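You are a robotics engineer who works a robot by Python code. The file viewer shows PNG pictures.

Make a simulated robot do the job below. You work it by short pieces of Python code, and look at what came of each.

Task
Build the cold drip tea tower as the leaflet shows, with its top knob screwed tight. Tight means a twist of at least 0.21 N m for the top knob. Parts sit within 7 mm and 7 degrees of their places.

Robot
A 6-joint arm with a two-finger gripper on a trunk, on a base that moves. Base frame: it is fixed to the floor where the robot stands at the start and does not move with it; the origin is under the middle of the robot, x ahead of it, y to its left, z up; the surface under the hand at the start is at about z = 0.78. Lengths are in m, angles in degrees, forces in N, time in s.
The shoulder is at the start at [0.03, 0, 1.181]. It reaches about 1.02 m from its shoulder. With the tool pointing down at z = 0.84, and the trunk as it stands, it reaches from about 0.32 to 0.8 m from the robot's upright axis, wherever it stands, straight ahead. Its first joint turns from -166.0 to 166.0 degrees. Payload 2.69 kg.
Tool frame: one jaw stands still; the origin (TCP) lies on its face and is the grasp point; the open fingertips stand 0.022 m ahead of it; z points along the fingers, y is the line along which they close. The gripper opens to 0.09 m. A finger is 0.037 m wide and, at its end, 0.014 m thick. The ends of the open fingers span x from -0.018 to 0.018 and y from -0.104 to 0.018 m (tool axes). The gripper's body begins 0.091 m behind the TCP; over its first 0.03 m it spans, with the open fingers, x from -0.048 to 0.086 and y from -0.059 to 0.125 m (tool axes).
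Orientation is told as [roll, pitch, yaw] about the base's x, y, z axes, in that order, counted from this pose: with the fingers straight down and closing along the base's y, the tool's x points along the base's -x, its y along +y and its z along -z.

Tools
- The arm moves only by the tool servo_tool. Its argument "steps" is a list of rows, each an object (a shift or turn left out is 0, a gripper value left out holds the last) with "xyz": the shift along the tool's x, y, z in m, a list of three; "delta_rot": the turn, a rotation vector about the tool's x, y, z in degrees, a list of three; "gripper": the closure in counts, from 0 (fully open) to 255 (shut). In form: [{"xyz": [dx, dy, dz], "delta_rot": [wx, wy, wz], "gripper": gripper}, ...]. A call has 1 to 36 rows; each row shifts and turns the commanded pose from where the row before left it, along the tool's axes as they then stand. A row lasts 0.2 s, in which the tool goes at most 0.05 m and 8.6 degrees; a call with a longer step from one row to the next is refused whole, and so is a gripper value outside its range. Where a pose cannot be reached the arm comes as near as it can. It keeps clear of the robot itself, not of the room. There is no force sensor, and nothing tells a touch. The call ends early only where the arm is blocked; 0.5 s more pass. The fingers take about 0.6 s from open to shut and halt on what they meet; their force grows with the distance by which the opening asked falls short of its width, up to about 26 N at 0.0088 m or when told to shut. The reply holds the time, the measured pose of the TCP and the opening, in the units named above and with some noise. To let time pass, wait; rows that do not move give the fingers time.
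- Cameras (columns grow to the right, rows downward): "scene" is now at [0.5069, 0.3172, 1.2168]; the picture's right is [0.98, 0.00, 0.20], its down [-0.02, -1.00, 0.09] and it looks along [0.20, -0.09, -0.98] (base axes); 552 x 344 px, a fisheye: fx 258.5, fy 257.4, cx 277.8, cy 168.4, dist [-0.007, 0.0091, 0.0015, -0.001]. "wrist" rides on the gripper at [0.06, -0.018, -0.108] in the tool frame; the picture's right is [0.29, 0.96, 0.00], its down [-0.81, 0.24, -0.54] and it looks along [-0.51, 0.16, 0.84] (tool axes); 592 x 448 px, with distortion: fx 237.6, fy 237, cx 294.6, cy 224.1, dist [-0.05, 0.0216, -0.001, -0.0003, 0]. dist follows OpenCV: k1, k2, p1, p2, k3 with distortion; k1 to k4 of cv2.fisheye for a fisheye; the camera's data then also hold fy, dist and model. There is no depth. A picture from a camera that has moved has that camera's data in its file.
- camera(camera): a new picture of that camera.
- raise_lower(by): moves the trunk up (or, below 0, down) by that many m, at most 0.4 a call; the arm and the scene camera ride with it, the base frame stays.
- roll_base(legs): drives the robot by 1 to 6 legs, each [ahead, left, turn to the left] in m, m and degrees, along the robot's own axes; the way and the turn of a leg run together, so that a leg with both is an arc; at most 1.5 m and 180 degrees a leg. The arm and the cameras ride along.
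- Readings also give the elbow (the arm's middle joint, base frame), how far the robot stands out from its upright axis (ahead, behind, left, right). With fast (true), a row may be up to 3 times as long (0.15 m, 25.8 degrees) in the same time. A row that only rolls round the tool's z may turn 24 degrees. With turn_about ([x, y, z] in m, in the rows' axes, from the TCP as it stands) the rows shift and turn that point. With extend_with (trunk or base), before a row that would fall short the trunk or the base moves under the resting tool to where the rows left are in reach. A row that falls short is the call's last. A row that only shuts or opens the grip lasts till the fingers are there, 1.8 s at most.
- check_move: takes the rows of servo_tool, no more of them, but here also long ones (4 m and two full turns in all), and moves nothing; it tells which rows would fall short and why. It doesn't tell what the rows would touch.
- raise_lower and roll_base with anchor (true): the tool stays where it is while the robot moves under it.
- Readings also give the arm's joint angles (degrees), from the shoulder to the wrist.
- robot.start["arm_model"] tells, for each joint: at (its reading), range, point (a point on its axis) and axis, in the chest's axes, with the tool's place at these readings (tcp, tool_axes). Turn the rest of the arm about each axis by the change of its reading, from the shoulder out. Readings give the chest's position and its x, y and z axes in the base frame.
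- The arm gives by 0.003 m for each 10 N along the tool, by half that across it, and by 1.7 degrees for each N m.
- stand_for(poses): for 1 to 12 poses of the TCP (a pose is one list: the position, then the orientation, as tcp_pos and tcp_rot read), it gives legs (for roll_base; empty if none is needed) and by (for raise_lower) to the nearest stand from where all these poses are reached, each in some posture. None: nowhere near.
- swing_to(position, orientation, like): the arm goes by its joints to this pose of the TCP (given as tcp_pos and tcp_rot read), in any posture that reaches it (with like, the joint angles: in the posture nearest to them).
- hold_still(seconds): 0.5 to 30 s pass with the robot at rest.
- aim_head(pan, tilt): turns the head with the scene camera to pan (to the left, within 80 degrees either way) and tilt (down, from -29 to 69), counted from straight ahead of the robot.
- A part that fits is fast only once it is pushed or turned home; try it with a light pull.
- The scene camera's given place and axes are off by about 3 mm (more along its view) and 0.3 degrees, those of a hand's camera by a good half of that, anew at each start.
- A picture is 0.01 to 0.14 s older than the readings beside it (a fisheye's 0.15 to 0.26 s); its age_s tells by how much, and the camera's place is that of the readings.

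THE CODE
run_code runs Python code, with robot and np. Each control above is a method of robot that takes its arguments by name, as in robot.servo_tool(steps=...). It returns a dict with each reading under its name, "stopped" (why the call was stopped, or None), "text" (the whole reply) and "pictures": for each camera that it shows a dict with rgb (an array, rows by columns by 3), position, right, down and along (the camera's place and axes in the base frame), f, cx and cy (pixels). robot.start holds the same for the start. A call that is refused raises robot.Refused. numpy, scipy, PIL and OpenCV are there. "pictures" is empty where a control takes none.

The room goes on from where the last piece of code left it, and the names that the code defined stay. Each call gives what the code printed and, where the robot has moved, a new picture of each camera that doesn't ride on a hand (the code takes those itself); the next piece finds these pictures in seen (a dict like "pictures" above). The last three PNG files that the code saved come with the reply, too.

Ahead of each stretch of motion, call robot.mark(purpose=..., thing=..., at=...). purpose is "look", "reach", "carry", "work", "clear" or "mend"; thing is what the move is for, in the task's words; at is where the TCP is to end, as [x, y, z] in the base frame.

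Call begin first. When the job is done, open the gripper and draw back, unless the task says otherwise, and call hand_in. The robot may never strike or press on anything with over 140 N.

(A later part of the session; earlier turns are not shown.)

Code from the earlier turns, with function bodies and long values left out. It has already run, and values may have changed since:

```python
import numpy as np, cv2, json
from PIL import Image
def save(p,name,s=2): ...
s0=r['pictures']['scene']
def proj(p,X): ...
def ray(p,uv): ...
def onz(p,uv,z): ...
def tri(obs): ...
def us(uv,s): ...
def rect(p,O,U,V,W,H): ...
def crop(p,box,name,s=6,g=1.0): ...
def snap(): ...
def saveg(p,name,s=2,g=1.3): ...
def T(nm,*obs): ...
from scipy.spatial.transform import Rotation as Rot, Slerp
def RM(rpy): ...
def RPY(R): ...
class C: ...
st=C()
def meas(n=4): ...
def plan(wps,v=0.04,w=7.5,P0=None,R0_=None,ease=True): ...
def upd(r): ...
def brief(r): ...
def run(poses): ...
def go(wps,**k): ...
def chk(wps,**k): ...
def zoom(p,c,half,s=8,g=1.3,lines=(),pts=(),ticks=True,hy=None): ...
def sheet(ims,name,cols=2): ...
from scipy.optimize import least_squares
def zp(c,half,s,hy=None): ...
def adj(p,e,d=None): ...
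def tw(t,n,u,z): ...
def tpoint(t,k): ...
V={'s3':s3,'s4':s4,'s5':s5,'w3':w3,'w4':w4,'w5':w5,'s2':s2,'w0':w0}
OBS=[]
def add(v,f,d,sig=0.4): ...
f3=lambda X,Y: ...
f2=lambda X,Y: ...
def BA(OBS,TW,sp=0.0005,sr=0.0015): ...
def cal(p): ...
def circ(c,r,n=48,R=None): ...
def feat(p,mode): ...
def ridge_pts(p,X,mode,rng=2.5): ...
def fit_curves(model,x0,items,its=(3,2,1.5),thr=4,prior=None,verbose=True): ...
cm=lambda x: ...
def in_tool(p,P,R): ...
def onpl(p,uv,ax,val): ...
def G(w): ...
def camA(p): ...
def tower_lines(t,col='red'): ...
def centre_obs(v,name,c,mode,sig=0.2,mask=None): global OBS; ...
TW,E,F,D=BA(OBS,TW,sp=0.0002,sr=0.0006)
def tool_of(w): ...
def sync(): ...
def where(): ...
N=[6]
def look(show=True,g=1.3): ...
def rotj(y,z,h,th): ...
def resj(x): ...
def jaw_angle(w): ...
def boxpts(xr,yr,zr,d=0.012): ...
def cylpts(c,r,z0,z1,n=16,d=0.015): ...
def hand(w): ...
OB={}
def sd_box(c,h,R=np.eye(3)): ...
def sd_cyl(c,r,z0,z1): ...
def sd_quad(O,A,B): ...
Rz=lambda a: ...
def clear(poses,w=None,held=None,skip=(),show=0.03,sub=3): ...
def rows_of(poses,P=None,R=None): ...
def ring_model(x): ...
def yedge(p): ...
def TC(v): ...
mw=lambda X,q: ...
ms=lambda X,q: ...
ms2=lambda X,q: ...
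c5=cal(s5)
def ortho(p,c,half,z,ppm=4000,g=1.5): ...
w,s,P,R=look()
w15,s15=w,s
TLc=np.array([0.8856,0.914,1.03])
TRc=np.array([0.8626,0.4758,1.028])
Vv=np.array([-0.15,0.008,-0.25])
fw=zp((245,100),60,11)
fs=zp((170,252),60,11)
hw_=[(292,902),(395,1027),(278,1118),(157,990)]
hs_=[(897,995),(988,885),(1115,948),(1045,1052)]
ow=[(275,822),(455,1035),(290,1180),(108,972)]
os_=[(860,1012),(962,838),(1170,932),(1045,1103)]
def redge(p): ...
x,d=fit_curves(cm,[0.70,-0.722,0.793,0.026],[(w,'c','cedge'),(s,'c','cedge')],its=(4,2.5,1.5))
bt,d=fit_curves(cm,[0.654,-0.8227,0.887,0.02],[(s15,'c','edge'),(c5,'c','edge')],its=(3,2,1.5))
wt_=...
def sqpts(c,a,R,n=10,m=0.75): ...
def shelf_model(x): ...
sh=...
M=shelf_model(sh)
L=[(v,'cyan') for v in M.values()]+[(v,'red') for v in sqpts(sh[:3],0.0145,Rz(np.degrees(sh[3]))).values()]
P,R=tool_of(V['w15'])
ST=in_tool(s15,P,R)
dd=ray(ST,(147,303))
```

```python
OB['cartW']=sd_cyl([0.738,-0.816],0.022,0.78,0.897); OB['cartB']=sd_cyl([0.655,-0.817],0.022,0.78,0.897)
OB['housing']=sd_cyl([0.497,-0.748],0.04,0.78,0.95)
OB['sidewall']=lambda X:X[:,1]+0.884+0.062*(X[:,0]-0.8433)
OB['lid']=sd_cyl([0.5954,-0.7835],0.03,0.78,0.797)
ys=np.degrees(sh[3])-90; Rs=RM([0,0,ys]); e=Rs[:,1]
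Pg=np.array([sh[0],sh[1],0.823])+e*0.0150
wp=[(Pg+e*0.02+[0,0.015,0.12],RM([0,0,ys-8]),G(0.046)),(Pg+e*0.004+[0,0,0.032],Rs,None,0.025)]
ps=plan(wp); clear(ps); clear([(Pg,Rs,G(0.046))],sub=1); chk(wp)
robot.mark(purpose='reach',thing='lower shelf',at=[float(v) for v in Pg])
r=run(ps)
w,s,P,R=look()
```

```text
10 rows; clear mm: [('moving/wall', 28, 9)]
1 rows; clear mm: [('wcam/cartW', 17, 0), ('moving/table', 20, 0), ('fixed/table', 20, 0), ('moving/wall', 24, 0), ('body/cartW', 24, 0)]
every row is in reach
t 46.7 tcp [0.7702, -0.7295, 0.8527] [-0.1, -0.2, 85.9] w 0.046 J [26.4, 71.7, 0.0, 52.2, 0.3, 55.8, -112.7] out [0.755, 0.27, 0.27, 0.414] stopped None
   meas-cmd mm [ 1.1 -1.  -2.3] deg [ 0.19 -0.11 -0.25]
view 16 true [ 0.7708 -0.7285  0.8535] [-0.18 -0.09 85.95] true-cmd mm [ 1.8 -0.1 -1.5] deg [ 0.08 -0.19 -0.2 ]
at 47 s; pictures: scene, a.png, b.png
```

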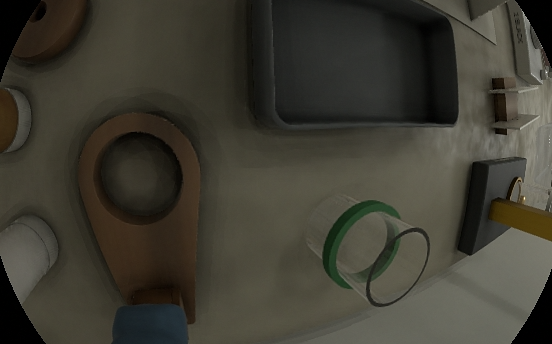

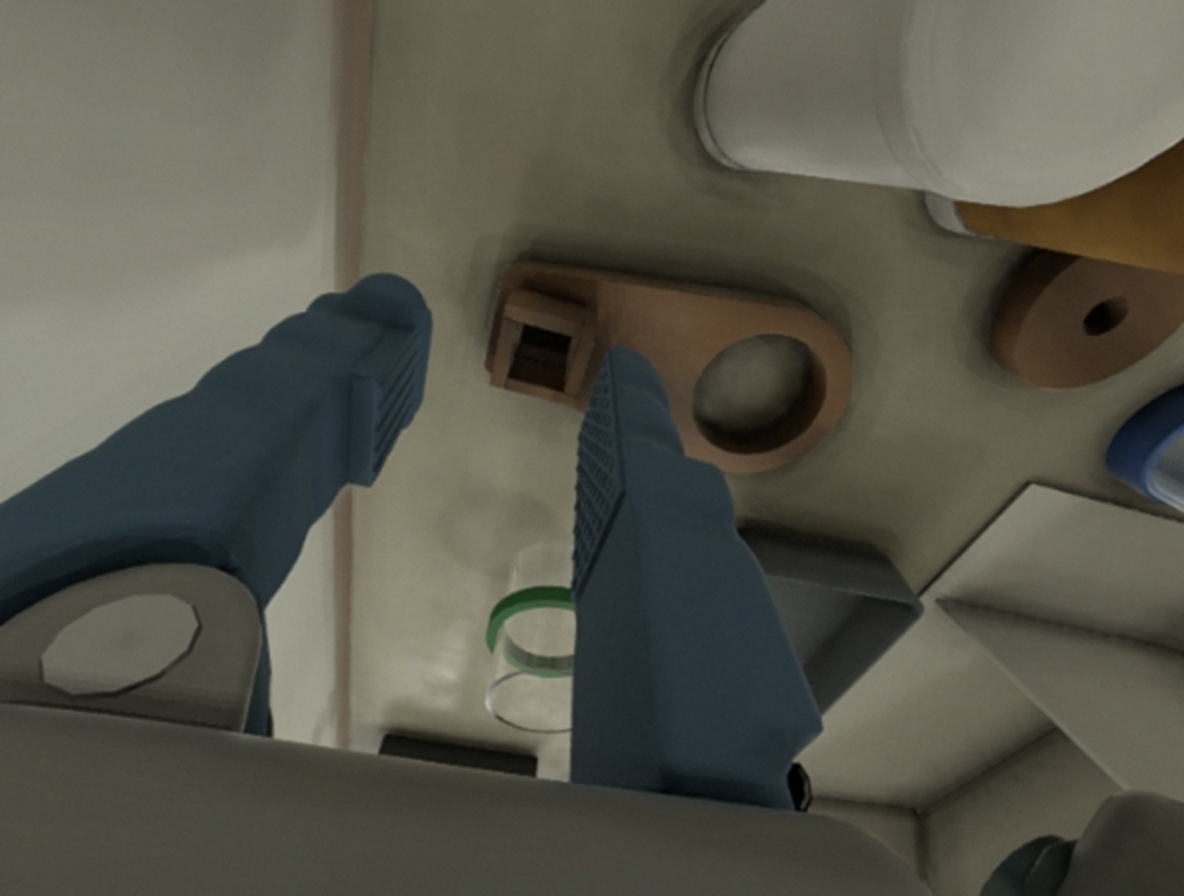

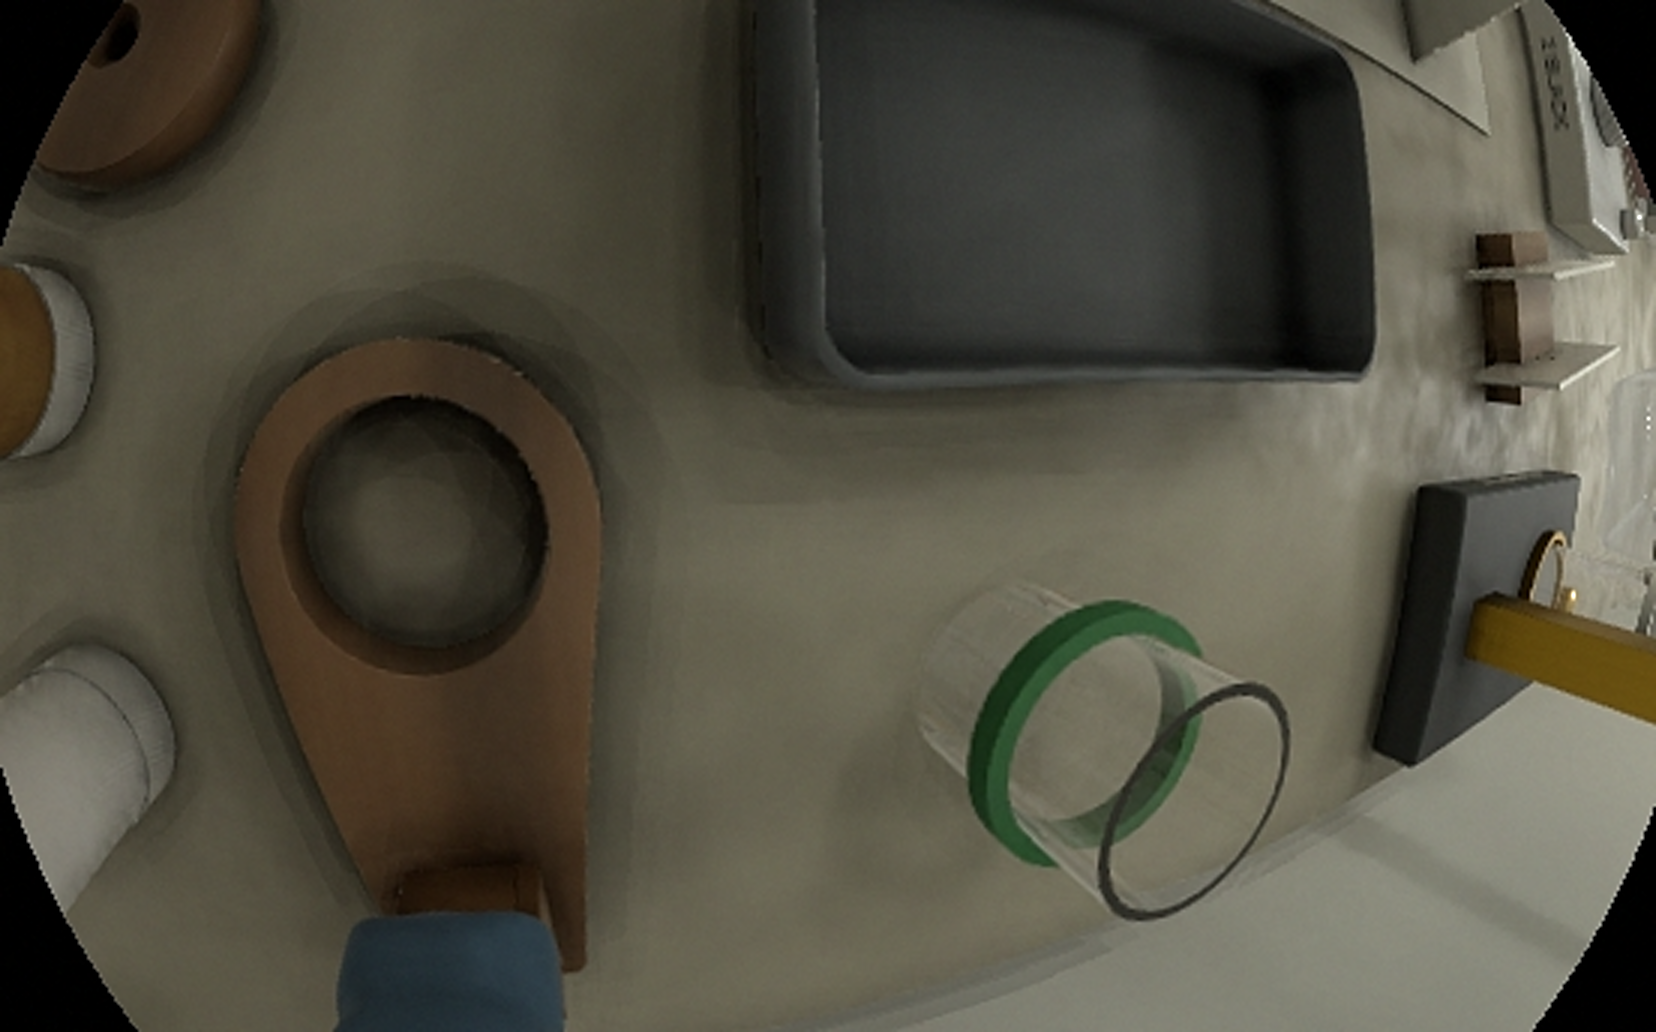

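```python
def finger_edges(p):
    im=p['rgb'].astype(np.float32); b=(im[...,2]-im[...,0])/(im.sum(2)+1)
    row=b[322:336].mean(0); col=b[:,135:165].mean(1)
    def cross(v,i0,i1,lo,hi):
        th=(lo+hi)/2; step=1 if i1>i0 else -1
        for i in range(i0,i1,step):
            if (v[i]-th)*(v[i+step]-th)<0: return i+step*(th-v[i])/(v[i+step]-v[i])
        return np.nan
    hi=row[130:165].mean()
    return cross(row,140,90,row[98:104].mean(),hi),cross(row,150,205,row[193:199].mean(),hi),cross(col,320,285,col[292:298].mean(),col[310:320].mean())
for v in range(3,17):
    P_,R_=tool_of(V['w%d'%v]); q=in_tool(V['s%d'%v],P_,R_)
    print(v,q['position'],Rot.from_matrix(camA(q)).as_rotvec(degrees=True),np.round(finger_edges(q),1),np.round(proj(q,[0,0.018,0.021])[0],1))
```

```text
3 [-0.0312  0.0985 -0.0758] [  30.8109   15.2901 -174.9233] [109.  182.2 303.5] [140.3 311.8]
4 [-0.0317  0.0981 -0.0757] [  30.9108   15.3424 -174.8954] [108.5 182.7 303.5] [138.9 311.1]
5 [-0.0318  0.0985 -0.0749] [  30.8911   15.4281 -174.8419] [110.9 184.4 302.9] [138.8 312.7]
6 [-0.0313  0.0997 -0.0757] [  30.9465   15.3267 -174.9161] [113.1 186.3 304.6] [140.4 313.6]
7 [-0.0318  0.0999 -0.0752] [  30.898    15.3547 -174.9417] [113.  186.3 304.7] [139.4 314.5]
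8 [-0.0318  0.0985 -0.0768] [  30.8796   15.1266 -174.9388] [108.1 182.4 303.2] [139.1 310.9]
9 [-0.0311  0.0978 -0.075 ] [  30.8095   15.2759 -174.9479] [113.  186.3 304.8] [140.  311.6]
10 [-0.0317  0.099  -0.0774] [  30.968    15.1955 -174.8361] [113.  186.3 304.7] [139.7 310.8]
11 [-0.033   0.0979 -0.0751] [  30.8694   15.2766 -174.8185] [113.  186.3 304.7] [136.2 312. ]
12 [-0.0308  0.099  -0.0748] [  30.7364   15.3541 -174.9727] [108.4 182.4 303.3] [141.2 313.6]
13 [-0.0328  0.0993 -0.075 ] [  30.9283   15.4166 -174.9129] [109.  182.6 303.3] [137.1 313.9]
14 [-0.0314  0.0984 -0.0765] [  30.8544   15.2551 -174.8419] [109.  182.6 303.4] [140.  310.9]
15 [-0.0326  0.0987 -0.0747] [  30.7849   15.2688 -174.8127] [110.8 184.2 303.2] [137.7 313.9]
16 [-0.0311  0.099  -0.0753] [  30.8817   15.3807 -174.8385] [113.  186.1 303.4] [140.7 313.1]
at 47 s; pictures: none, as the robot has not moved
```

```python
READ={3:([0.4884,-0.1914,1.1427],[-0.2,0.2,-0.3]),4:([0.5726,-0.1926,1.1429],[-0.2,0.2,-0.3]),5:([0.6596,-0.4708,1.1617],[-0.1,0,44.8]),6:([0.7375,-0.4569,0.9333],[-0.1,0,89.9]),7:([0.7418,-0.4585,0.848],[0.3,-0.2,90.3]),8:([0.7985,-0.2396,0.8921],[-0.1,0,5.3]),9:([0.7393,-0.4571,0.902],[0.3,-0.3,89.9]),10:([0.74,-0.4598,0.85],[0.2,0.2,90]),11:([0.7403,-0.4582,0.8703],[0.2,0.1,90]),12:([0.7992,-0.2417,0.8899],[0,-0.1,5.3]),13:([0.8006,-0.2405,0.875],[0,-0.1,5.2]),14:([0.7993,-0.2373,0.9186],[-0.1,0,5.2]),15:([0.7003,-0.6613,1.0289],[-0.2,-0.1,35.1]),16:([0.7702,-0.7295,0.8527],[-0.1,-0.2,85.9])}
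def mount_of(c):
    ps=[];Rs_=[]
    for v,(P_,rpy) in READ.items():
        R_=RM(rpy); p=V[c+str(v)]; ps.append(R_.T@(p['position']-np.array(P_))); Rs_.append(R_.T@camA(p))
    print(c,np.mean(ps,0),np.std(ps,0)*1000)
    return np.mean(ps,0),Rot.from_matrix(np.array(Rs_)).mean().as_matrix()
MW=mount_of('w'); MS=mount_of('s')
MW=(np.array([0.0599,-0.018,-0.1084])*0.5+MW[0]*0.5,MW[1])
MOUNTp,MOUNTR=MW
def pose_avg(w,s,read,ms):
    Rw=camA(w)@MW[1].T; Rs_=[Rw,RM(read[1])]
    if ms is not None: Rs_.append(camA(s)@ms[1].T)
    R_=Rot.from_matrix(np.array(Rs_)).mean().as_matrix()
    Ps=[w['position']-R_@MW[0],np.array(read[0])]
    if ms is not None: Ps.append(s['position']-R_@ms[0])
    return np.mean(Ps,0),R_
POSE={v:pose_avg(V['w%d'%v],V['s%d'%v],READ[v],MS) for v in READ}
MSV={v:MS for v in READ}
def cam_at(p,P_,R_,m):
    q=dict(p); A=R_@m[1]; q['position']=P_+R_@m[0]; q['right'],q['down'],q['along']=A.T; return q
def cams(v,EE=None,d=None):
    EE=EE or E2; P_,R_=POSE[v]
    if d is not None: P_=P_+d[:3]; R_=Rot.from_rotvec(d[3:]).as_matrix()@R_
    w_=adj(cam_at(V['w%d'%v],P_,R_,MW),EE['w'])
    s_=cam_at(V['s%d'%v],P_,R_,MSV[v]) if MSV.get(v) is not None else V['s%d'%v]
    return w_,adj(s_,EE['s'],EE['sb']),P_,R_
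E2={'w':E['w'],'s':E['s'],'sb':np.zeros(6)}
# curve observations: (view, cam, name, mode)
CIRC={'ringo':[0.8018,-0.2672,0.812,0.034],'ringi':None,'ringm':[0.8015,-0.2672,0.812,0.0318],'car0':[0.7707,-0.4576,0.858,0.0265],'car1':[0.768,-0.458,0.858,0.0265],'car2':[0.802,-0.2675,0.885,0.0265],'cup':[0.7588,-0.5962,0.853,0.0237],'hole':[0.7027,-0.724,0.791,0.0261]}
CL=[(v,c,'ringm','yellow') for v in(3,4,5,6,7,9,10,11) for c in'ws']+[(v,c,k,'Y') for v in(8,14) for c in'ws' for k in('ringo',)]+[(8,c,'ringi','Y') for c in'ws']
CL+=[(v,c,'car0','dark') for v in(3,4,5,6) for c in'ws']+[(9,c,'car1','dark') for c in'ws']+[(v,c,'cup','dark') for v in(5,15,16) for c in'ws']+[(6,'s','cup','dark')]+[(v,c,'hole','cedge') for v in(15,16) for c in'ws']+[(5,'s','hole','cedge'),(15,'s','car2','dark'),(14,'w','car2','dark')]
CIRC['ringi']=[0.8018,-0.2672,0.812,0.030]
def unmasked(p,q):
    im=p['rgb'].astype(np.float32); b=cv2.dilate((((im[...,2]-im[...,0])/(im.sum(2)+1))>0.07).astype(np.uint8),np.ones((7,7),np.uint8))
    if p['model']!='fisheye': b[350:]=1
    i=np.clip(np.round(q).astype(int),0,[b.shape[1]-1,b.shape[0]-1]); return b[i[:,1],i[:,0]]==0
def BA2(its=(3,1.5)):
    global TW,E2,DV,F,CIRC
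    views=sorted({int(v[1:]) for v,k,uv,s in OBS if int(v[1:])>=3}|{c[0] for c in CL})
    ob=[(int(v[1:]),v[0],k,uv,s) for v,k,uv,s in OBS if int(v[1:])>=3 and k not in('ring','Car','Cup')]
    free=sorted({k for v,c,k,uv,s in ob if k[0].isupper()}); keys=[k for k in TW if k not in('d','zr')]; cn=['ringm','car0','car1','car2','cup','hole']
    fe={v:finger_edges(V['s%d'%v]) for v in views if v in(3,4,5,6,8,9,14,15) }
    x=np.r_[[TW[k] for k in keys],E2['w'],E2['s'],E2['sb'],np.ravel([F[f] for f in free]),np.ravel([CIRC[k] for k in cn]),CIRC['ringo'][3],CIRC['ringi'][3],0.0,0.021,np.zeros(6*len(views))]
    def unpack(x):
        t=dict(TW);t.update(zip(keys,x)); i=len(keys); EE={'w':x[i:i+6],'s':x[i+6:i+12],'sb':x[i+12:i+18]}; i+=18
        FF=dict(zip(free,x[i:i+3*len(free)].reshape(-1,3))); i+=3*len(free)
        CC=dict(zip(cn,x[i:i+4*len(cn)].reshape(-1,4))); i+=4*len(cn)
        CC['ringo']=np.r_[CC['ringm'][:3],x[i]];CC['ringi']=np.r_[CC['ringm'][:3],x[i+1]]; fp=np.array([x[i+2],0.018,x[i+3]]); i+=4
        return t,EE,FF,CC,fp,dict(zip(views,x[i:].reshape(-1,6)))
    for rng in its:
        t,EE,FF,CC,fp,DD=unpack(x); data=[]
        for v,c,k,mode in CL:
            p=cams(v,EE,DD[v])['ws'.index(c)]; X=circ(CC[k][:3],CC[k][3],32)
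            if c=='w' and ((X-p['position'])@p['along']).min()<0.03: continue
            q,n,W=ridge_pts(yedge(p) if mode=='Y' else p,X,'edge' if mode=='Y' else mode,rng); ok=(W>(25 if mode=='Y' else 6))&unmasked(p,q)
            if ok.sum()>8: data.append((v,c,k,q,n,ok))
        def res(x):
            t,EE,FF,CC,fp,DD=unpack(x); Cs={v:cams(v,EE,DD[v]) for v in views}; r=[]
            for v in views:
                for ci,c in enumerate('ws'):
                    o=[a for a in ob if a[0]==v and a[1]==c]
                    if o: r.append(((proj(Cs[v][ci],[FF[a[2]] if a[2] in FF else tpoint(t,a[2]) for a in o])-np.array([a[3] for a in o]))/np.array([a[4]*1.3 for a in o])[:,None]).ravel())
                if v in fe: r.append((proj(Cs[v][1],Cs[v][2]+Cs[v][3]@fp)[0]-[(fe[v][0]+fe[v][1])/2,fe[v][2]])/0.4)
                r.append(DD[v]/np.array([0.0004 if v>3 else 0.001]*3+[0.001]*3))
            for v,c,k,q,n,ok in data: r.append((((proj(Cs[v]['ws'.index(c)],circ(CC[k][:3],CC[k][3],32))-q)*n).sum(1))[ok]/0.5)
            r+=[EE['w']/np.array([.0012,.0012,.002,.0025,.0025,.0025]),EE['s']/np.array([.002,.002,.004,.004,.004,.004]),EE['sb']/np.array([.002,.002,.003,.003,.003,.003])]
            return np.concatenate(r)
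        S=least_squares(res,x,loss='soft_l1',f_scale=1.5,x_scale=0.001,max_nfev=12); x=S.x
    sd=np.sqrt(np.diag(np.linalg.pinv(S.jac.T@S.jac))); ts,Es,Fs,Cs_,fps,Ds=unpack(sd)
    TW,E2,F,CIRC,fp,DV=unpack(x)
    print('rms',np.sqrt(np.mean(S.fun**2)),len(S.fun)); print({k:(round(float(TW[k]),4),round(float(ts[k])*1000,1)) for k in keys})
    for k in E2: print(k,np.round(E2[k]*1000,2),np.round(Es[k]*1000,1))
    for k in CIRC: print(k,CIRC[k])
    print(F,fp)
    for k in DV: print(k,np.round(DV[k]*1000,1))
import time; t0=time.time(); BA2(); print(time.time()-t0)
```

```text
w [ 0.0599 -0.018  -0.1087] [0.9717 0.8573 1.0406]
s [-0.0316  0.0987 -0.0755] [0.7    0.5517 0.6585]
rms 0.5669284933888644 1521
{'x': (0.7958, 0.3), 'y': (-0.3524, 0.3), 'yaw': (-0.0648, 2.1), 'zt': (0.7828, 1.8), 'zb': (0.8054, 1.7), 'u0': (-0.0391, 0.3), 'u1': (0.1489, 0.4), 'hw': (0.0587, 0.2), 'a1': (0.0123, 0.1), 'a2': (0.0088, 0.2), 'a3': (0.0054, 0.2), 'z1': (0.9296, 1.7), 'z2': (1.0414, 1.7), 'z3': (1.0566, 1.7), 'z4': (1.0687, 1.7)}
w [-0.37 -0.72  0.07 -0.88  2.7  -0.65] [0.4 0.9 1.4 1.  1.  1.1]
s [ 0.66  1.52 -3.62 -5.05 -0.02  0.37] [1.  0.6 2.6 1.3 1.2 2.4]
sb [ 0.12 -1.48  2.11  0.76 -1.8  -0.95] [0.2 0.1 2.7 0.5 1.  2.5]
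ringm [ 0.8015 -0.2679  0.8126  0.032 ]
car0 [ 0.7707 -0.4588  0.8589  0.0266]
car1 [ 1.5726  3.4586 -9.3398  1.8224]
car2 [ 0.8008 -0.2693  0.8868  0.0263]
cup [ 0.7592 -0.5975  0.8537  0.0238]
hole [ 0.7015 -0.7245  0.7945  0.026 ]
ringo [ 0.8015 -0.2679  0.8126  0.0341]
ringi [ 0.8015 -0.2679  0.8126  0.0301]
{'Knob': array([ 0.8457, -0.1263,  0.7949]), 'Lf': array([ 0.5708, -0.2872,  0.7811]), 'S1': array([ 0.427 , -0.1283,  0.814 ]), 'S2': array([ 0.5224, -0.1343,  0.8173])} [-0.0028  0.018   0.0179]
3 [-0.1  0.   0.7  0.3 -1.  -0.2]
4 [ 0.2 -0.1  0.2 -0.2 -1.1 -0.2]
5 [ 0.3  0.  -0.1 -0.2 -0.7  0.7]
6 [-0.2  0.1  0.  -0.8  0.6  1. ]
7 [ 0.2  0.7 -0.1  0.1 -0.2 -0.1]
8 [-0.3  0.1 -0.1  0.1  0.3 -0. ]
9 [ 0.2 -0.8  0.3 -0.1 -0.1 -0.5]
10 [ 0.1  0.5  0.5  0.5 -0.2  0. ]
11 [-0.2 -0.4 -0.3 -0.5  0.3  0.1]
14 [-0.1 -0.  -0.6  0.   0.1 -0. ]
15 [-0.1 -0.   0.1  0.1  0.4 -1.1]
16 [-0.2 -0.1  0.  -0.6 -0.1  0.4]
18.03854203224182
at 47 s; pictures: none, as the robot has not moved
```

```python
st.head=MS
def look(show=True,g=1.3):
    N[0]+=1; v=N[0]; w,s=snap(); V['w%d'%v]=w; V['s%d'%v]=s
    READ[v]=(st.r['tcp_pos'],st.r['tcp_rot']); MSV[v]=st.head
    POSE[v]=pose_avg(w,s,READ[v],st.head); w_,s_,P,R=cams(v)
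    print('view',v,'pose',P,np.round(RPY(R),2),'pose-cmd mm',np.round((P-st.P)*1000,1),'deg',np.round(Rot.from_matrix(R@st.R.T).as_rotvec(degrees=True),2))
    if show: saveg(w,'a.png',2,g); saveg(s,'b.png',3,g)
    return w_,s_,P,R
w,s,P,R=cams(16,d=DV[16]); w15,s15,_,_=cams(15,d=DV[15])
um=lambda p:(lambda X,q:unmasked(p,q))
def shelf_model(x):
    R_=Rz(np.degrees(x[3])); M={'h'+k:v for k,v in sqpts(x[:3],x[4],R_).items()}
    M.update({'o'+k:v for k,v in sqpts(x[:3],x[8],R_).items()})
    c=np.array(x[:3])+R_@[x[5],0,0]; c[2]=x[6]; M['c']=circ(c,x[7]); return M
items=[(p,k,'cedge') for p in(w15,s15,w) for k in('h+x','h-x','h+y','h-y','c')]+[(s,'c','cedge')]
sh,d=fit_curves(shelf_model,[0.7875,-0.7300,0.814,np.radians(176.2),0.0099,0.0852,0.7945,0.026,0.0145],items,its=(2.5,1.5,1),prior=lambda x:np.array([(x[8]-0.0145)*1e3]))
print(np.degrees(sh[3]),'sleeve in tool',R.T@(sh[:3]-P),'pose',P,RPY(R),'cmd',st.P)
L=[(v,'cyan') for v in shelf_model(sh).values()]
zoom(w,(272,170),40,14,2.8,L).save('a.png'); zoom(w,(335,180),100,6,2.5,L,hy=65).save('b.png')
```

```text
fit [ 0.7862 -0.7305  0.8152  3.0713  0.0097  0.0849  0.7944  0.0261  0.0145] med|r| 0.11 n [10, 10, 4, 10, 46, 10, 10, 10, 10, 47, 8, 6, 10, 10, 48, 46]
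175.9748725192534 sleeve in tool [ 0.0004 -0.0159  0.0379] pose [ 0.7702 -0.7291  0.8532] [-0.117  -0.123  85.9432] cmd [ 0.7691 -0.7285  0.855 ]
at 47 s; pictures: a.png, b.png
```

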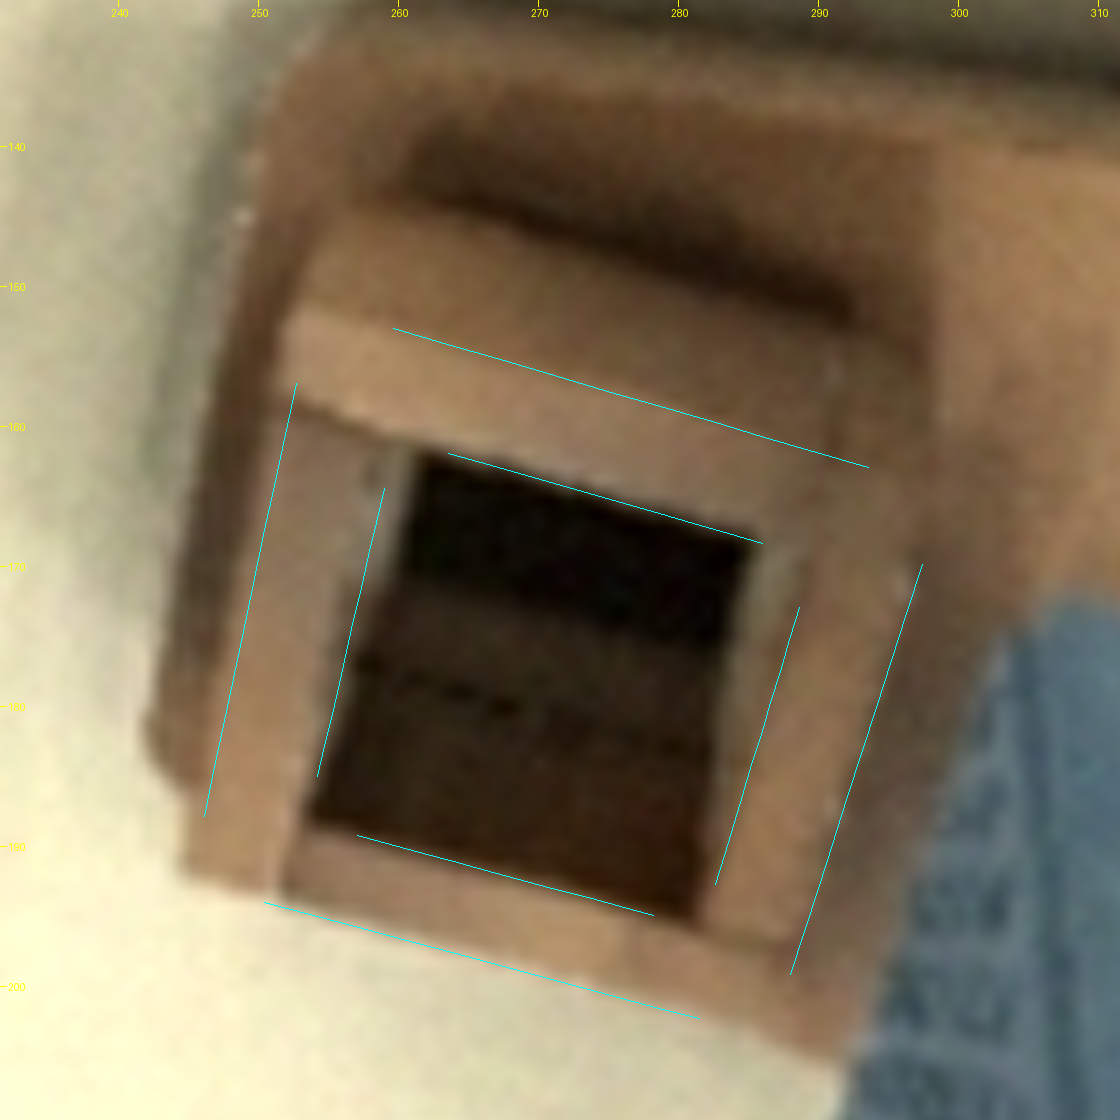

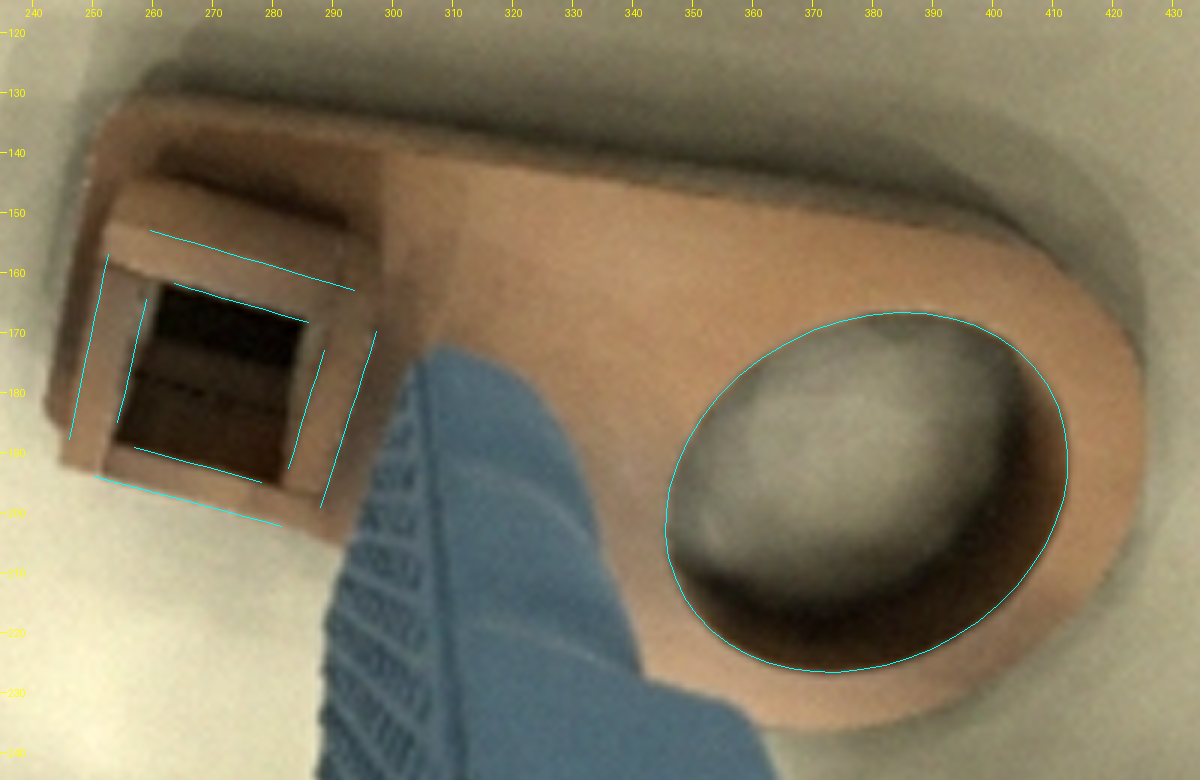

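```python
p=st.P.copy(); e=st.R[:,1]
r=go([(p+e*0.001+[0,0,-0.016],None,None,0.016),(p-e*0.0006+[0,0,-0.027],None,None,0.007),(None,None,255),(None,None,255)])
w,s,P,R=look(False)
def fit_shelf_tool(v,x0,verbose=True):
    w,s,P,R=cams(v); wt=in_tool(w,P,R); stl=in_tool(s,P,R)
    def model(x):
        R_=Rot.from_rotvec(x[3:6]).as_matrix()@np.array([[0,1,0],[1,0,0],[0,0,-1.]])
        M={'h'+k:v for k,v in sqpts(x[:3],0.0099,R_).items()}
        M['c']=circ(np.array(x[:3])+R_@[0.0849,0,-0.0205],0.0261,48,R_); M['B']=np.array([x[:3]+R_@[0,0,-0.032]]); return M
    items=[(wt,k,'cedge',um(wt)) for k in('h+y','h-y','h-x','c')]+[(stl,'c','cedge',um(stl))]
    x,d=fit_curves(model,x0,items,its=(3,2,1.2),verbose=verbose)
    if verbose: print('tilt deg (tool axes)',np.degrees(x[3:]),'hole bottom',model(x)['B'][0])
    return x,model,wt,stl
x,model,wt,stl=fit_shelf_tool(N[0],[0.0002,-0.015,0.011,0,0,0])
L=[(v,'cyan') for v in model(x).values()]
zoom(wt,(335,200),115,6,2.5,L,hy=75).save('a.png')
```

```text
t 49.3 tcp [0.7689, -0.7287, 0.8256] [0.0, -0.1, 86.3] w 0.0288 J [26.3, 74.5, 0.0, 50.8, 0.0, 54.5, -112.9] out [0.75, 0.27, 0.27, 0.413] stopped None
   meas-cmd mm [-0.8 -0.2 -2.4] deg [ 0.1  -0.01  0.15]
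view 17 pose [ 0.7696 -0.7286  0.8261] [ 0.02 -0.02 86.3 ] pose-cmd mm [-0.  -0.1 -1.9] deg [0.02 0.01 0.15]
fit [ 0.0002 -0.014   0.0118 -0.0085 -0.0113 -0.0044] med|r| 0.13 n [9, 10, 6, 44, 48]
tilt deg (tool axes) [-0.4865 -0.6489 -0.2494] hole bottom [-0.0002 -0.0137  0.0438]
at 49 s; pictures: scene, a.png
```

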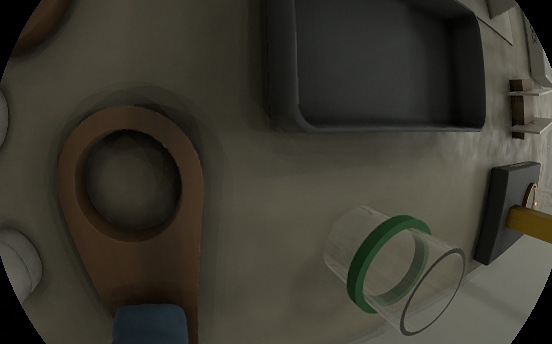

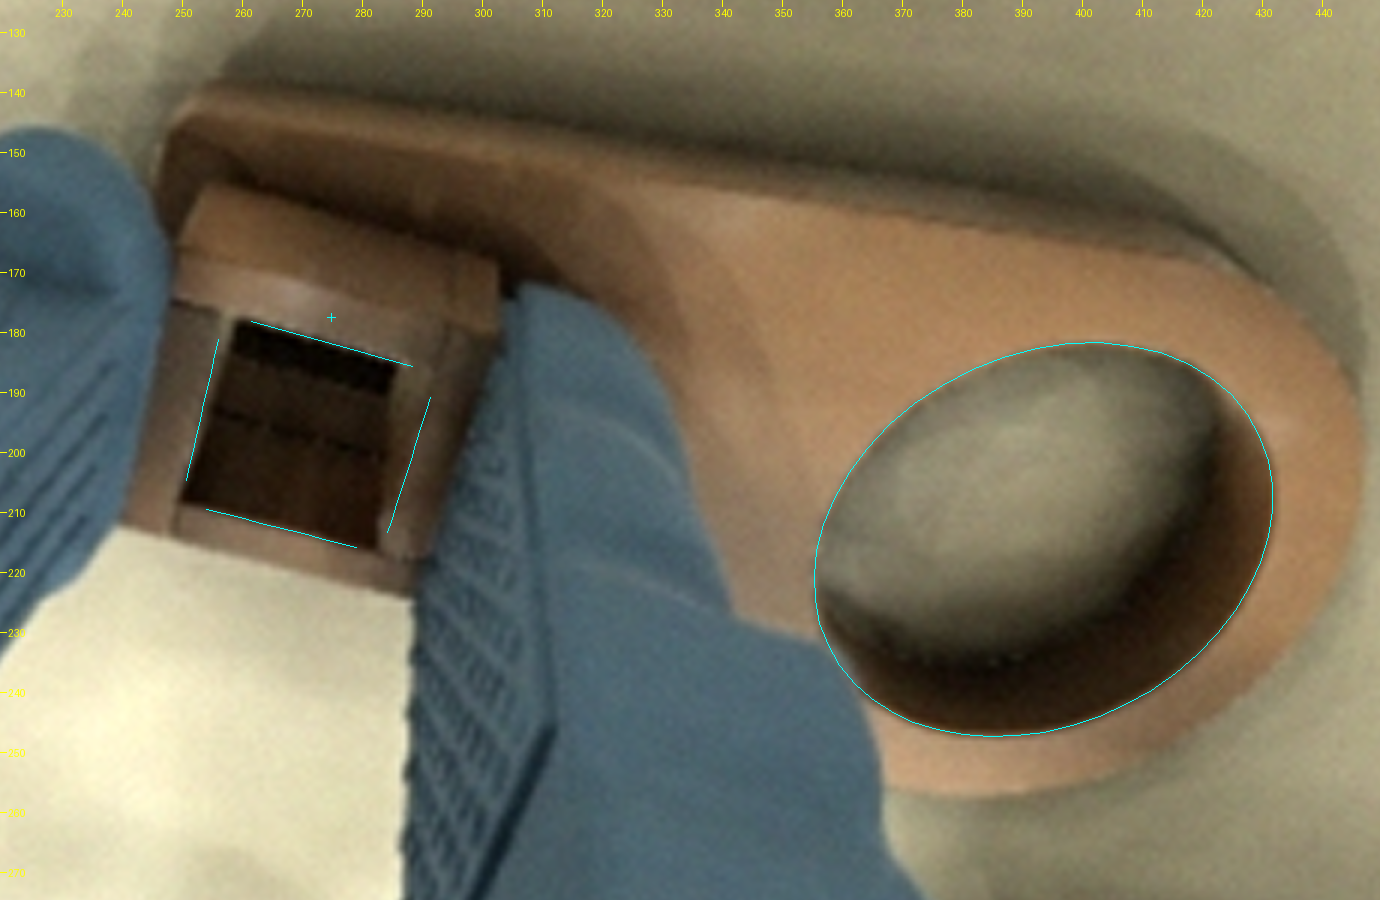

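```python
robot.mark(purpose='carry',thing='lower shelf',at=[0.7967,-0.3384,0.985])
r=go([(st.P+[0,0,0.035],None,None,0.012)])
w,s,P,R=look(False)
x,model,wt,stl=fit_shelf_tool(N[0],x)
L=[(v,'cyan') for v in model(x).values()]
zoom(wt,(335,200),115,4,2.5,L,hy=75).save('a.png')
```

```text
t 50.4 tcp [0.7699, -0.7291, 0.8621] [0.0, -0.1, 86.3] w 0.0288 J [26.3, 70.8, 0.0, 52.8, 0.0, 56.2, -112.9] out [0.749, 0.27, 0.27, 0.414] stopped None
   meas-cmd mm [ 0.2 -0.6 -0.9] deg [ 0.1  -0.01  0.15]
view 18 pose [ 0.7695 -0.7291  0.862 ] [ 0.01 -0.06 86.29] pose-cmd mm [-0.2 -0.6 -1. ] deg [0.06 0.01 0.13]
fit [ 0.0006 -0.0139  0.0114 -0.0045 -0.0276 -0.0042] med|r| 0.25 n [10, 10, 7, 43, 46]
tilt deg (tool axes) [-0.2555 -1.5815 -0.2428] hole bottom [-0.0003 -0.0138  0.0434]
at 50 s; pictures: scene, a.png
```

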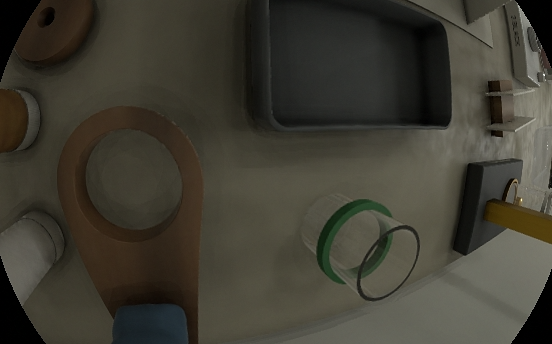

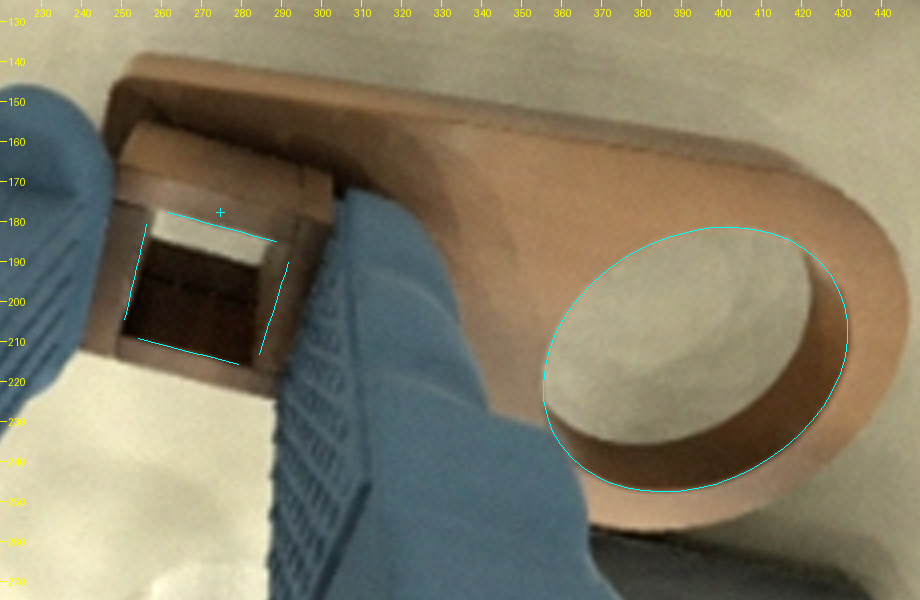

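```python
TY=np.degrees(TW['yaw']); Rt=RM([0,0,TY]); PA=np.array([TW['x'],TW['y'],0])
HB=np.array([0.0,-0.0138,0.0436])
held=np.r_[boxpts((-.023,.023),(-.033,.02),(.031,.044)),cylpts((0,0.071),0.038,0.031,0.044),boxpts((-.03,.03),(.02,.06),(.031,.044))]
Pa=PA-Rt@HB; Pa[2]=1.0725+0.010+HB[2]
wp=[([0.765,-0.715,0.96],None),([0.765,-0.62,1.07],RM([0,0,58])),([0.775,-0.46,1.135],RM([0,0,20])),(Pa+[-0.002,-0.01,0.012],Rt),(Pa,Rt,None,0.008)]
ps=plan(wp); clear(ps,0.029,held); chk(wp); r=run(ps)
w,s,P,R=look()
```

```text
19 rows; clear mm: [('held/post3', 10, 18), ('head/wall', 21, 18), ('body/wall', 30, 8)]
every row is in reach
t 54.7 tcp [0.7965, -0.3382, 1.1246] [0.0, -0.2, -3.4] w 0.0288 J [-5.6, 44.3, 0.0, 63.6, -0.2, 71.7, 8.8] out [0.79, 0.27, 0.27, 0.27] stopped None
   meas-cmd mm [-0.2  0.5 -1.5] deg [-0.01 -0.2   0.31]
view 19 pose [ 0.7965 -0.3373  1.1251] [-0.1  -0.18 -3.43] pose-cmd mm [-0.1  1.4 -1. ] deg [-0.11 -0.18  0.28]
at 55 s; pictures: scene, a.png, b.png
```

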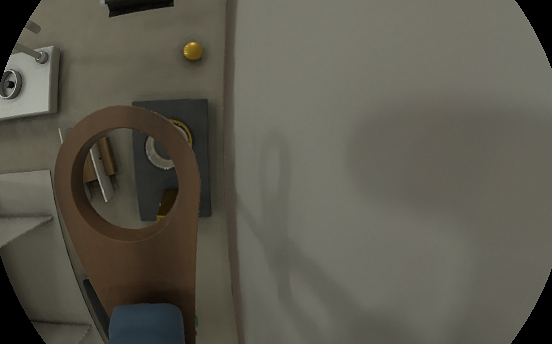

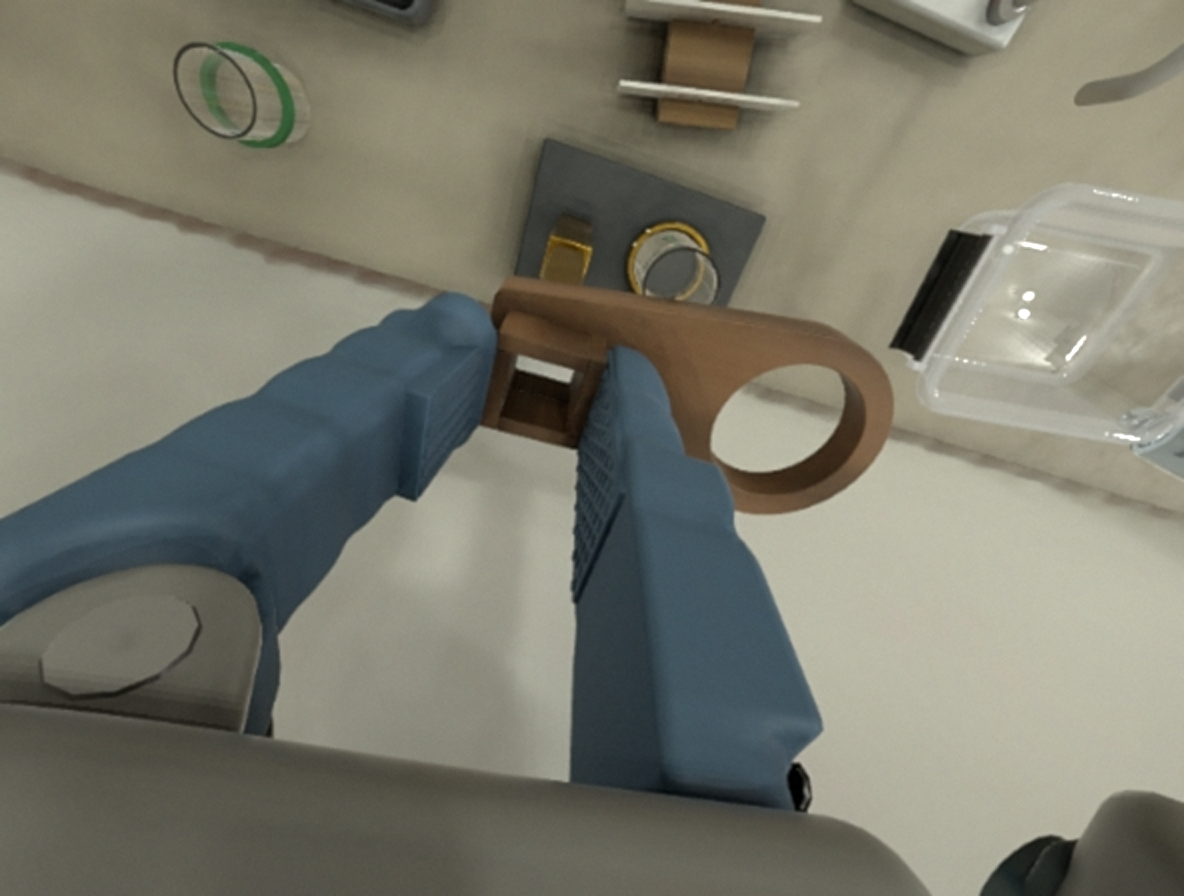

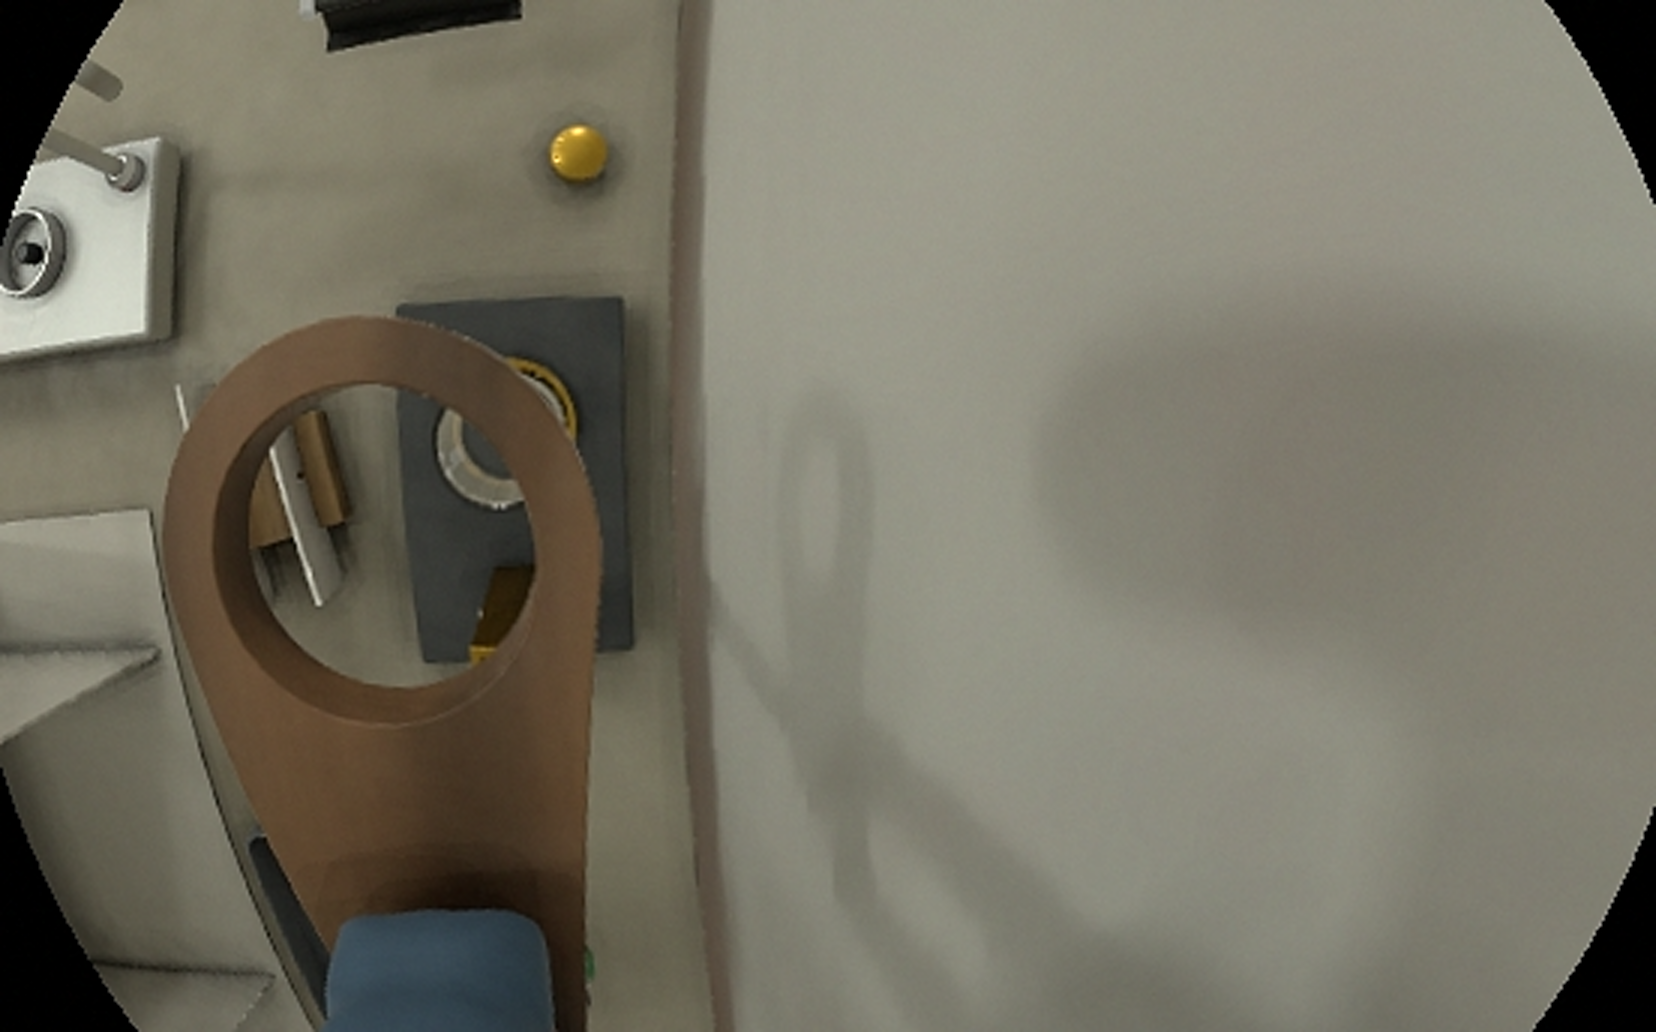

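```python
x,model,wt,stl=fit_shelf_tool(N[0],x)
def post_edges(t,col='red'):
    L=[]
    for sx in(-1,1):
        for sy in(-1,1):
            L.append((np.linspace(tw(t,sx*t['a2'],sy*t['a2'],t['z1']),tw(t,sx*t['a2'],sy*t['a2'],t['z2']),8),col))
    return L
TL_=tower_lines(TW); TL_=[TL_[0],TL_[1],TL_[2],(circ(CIRC['ringo'][:3],0.0341),'red')]
zoom(w,(315,115),70,10,1.8,TL_+[(l,'cyan') for l,c in post_edges(TW)],hy=50).save('a.png')
zoom(s,(172,160),48,9,2.0,TL_,hy=68).save('b.png')
hb=P+R@model(x)['B'][0]; print('hole bottom',hb,'offset mm',(hb-PA)[:2]*1000)
```

```text
fit [ 0.0005 -0.0142  0.0117 -0.0076 -0.0078  0.001 ] med|r| 0.13 n [10, 10, 5, 38, 42]
tilt deg (tool axes) [-0.4371 -0.4498  0.0593] hole bottom [ 0.0002 -0.014   0.0437]
hole bottom [ 0.7956 -0.3513  1.0814] offset mm [-0.1785  1.1146]
at 55 s; pictures: a.png, b.png
```

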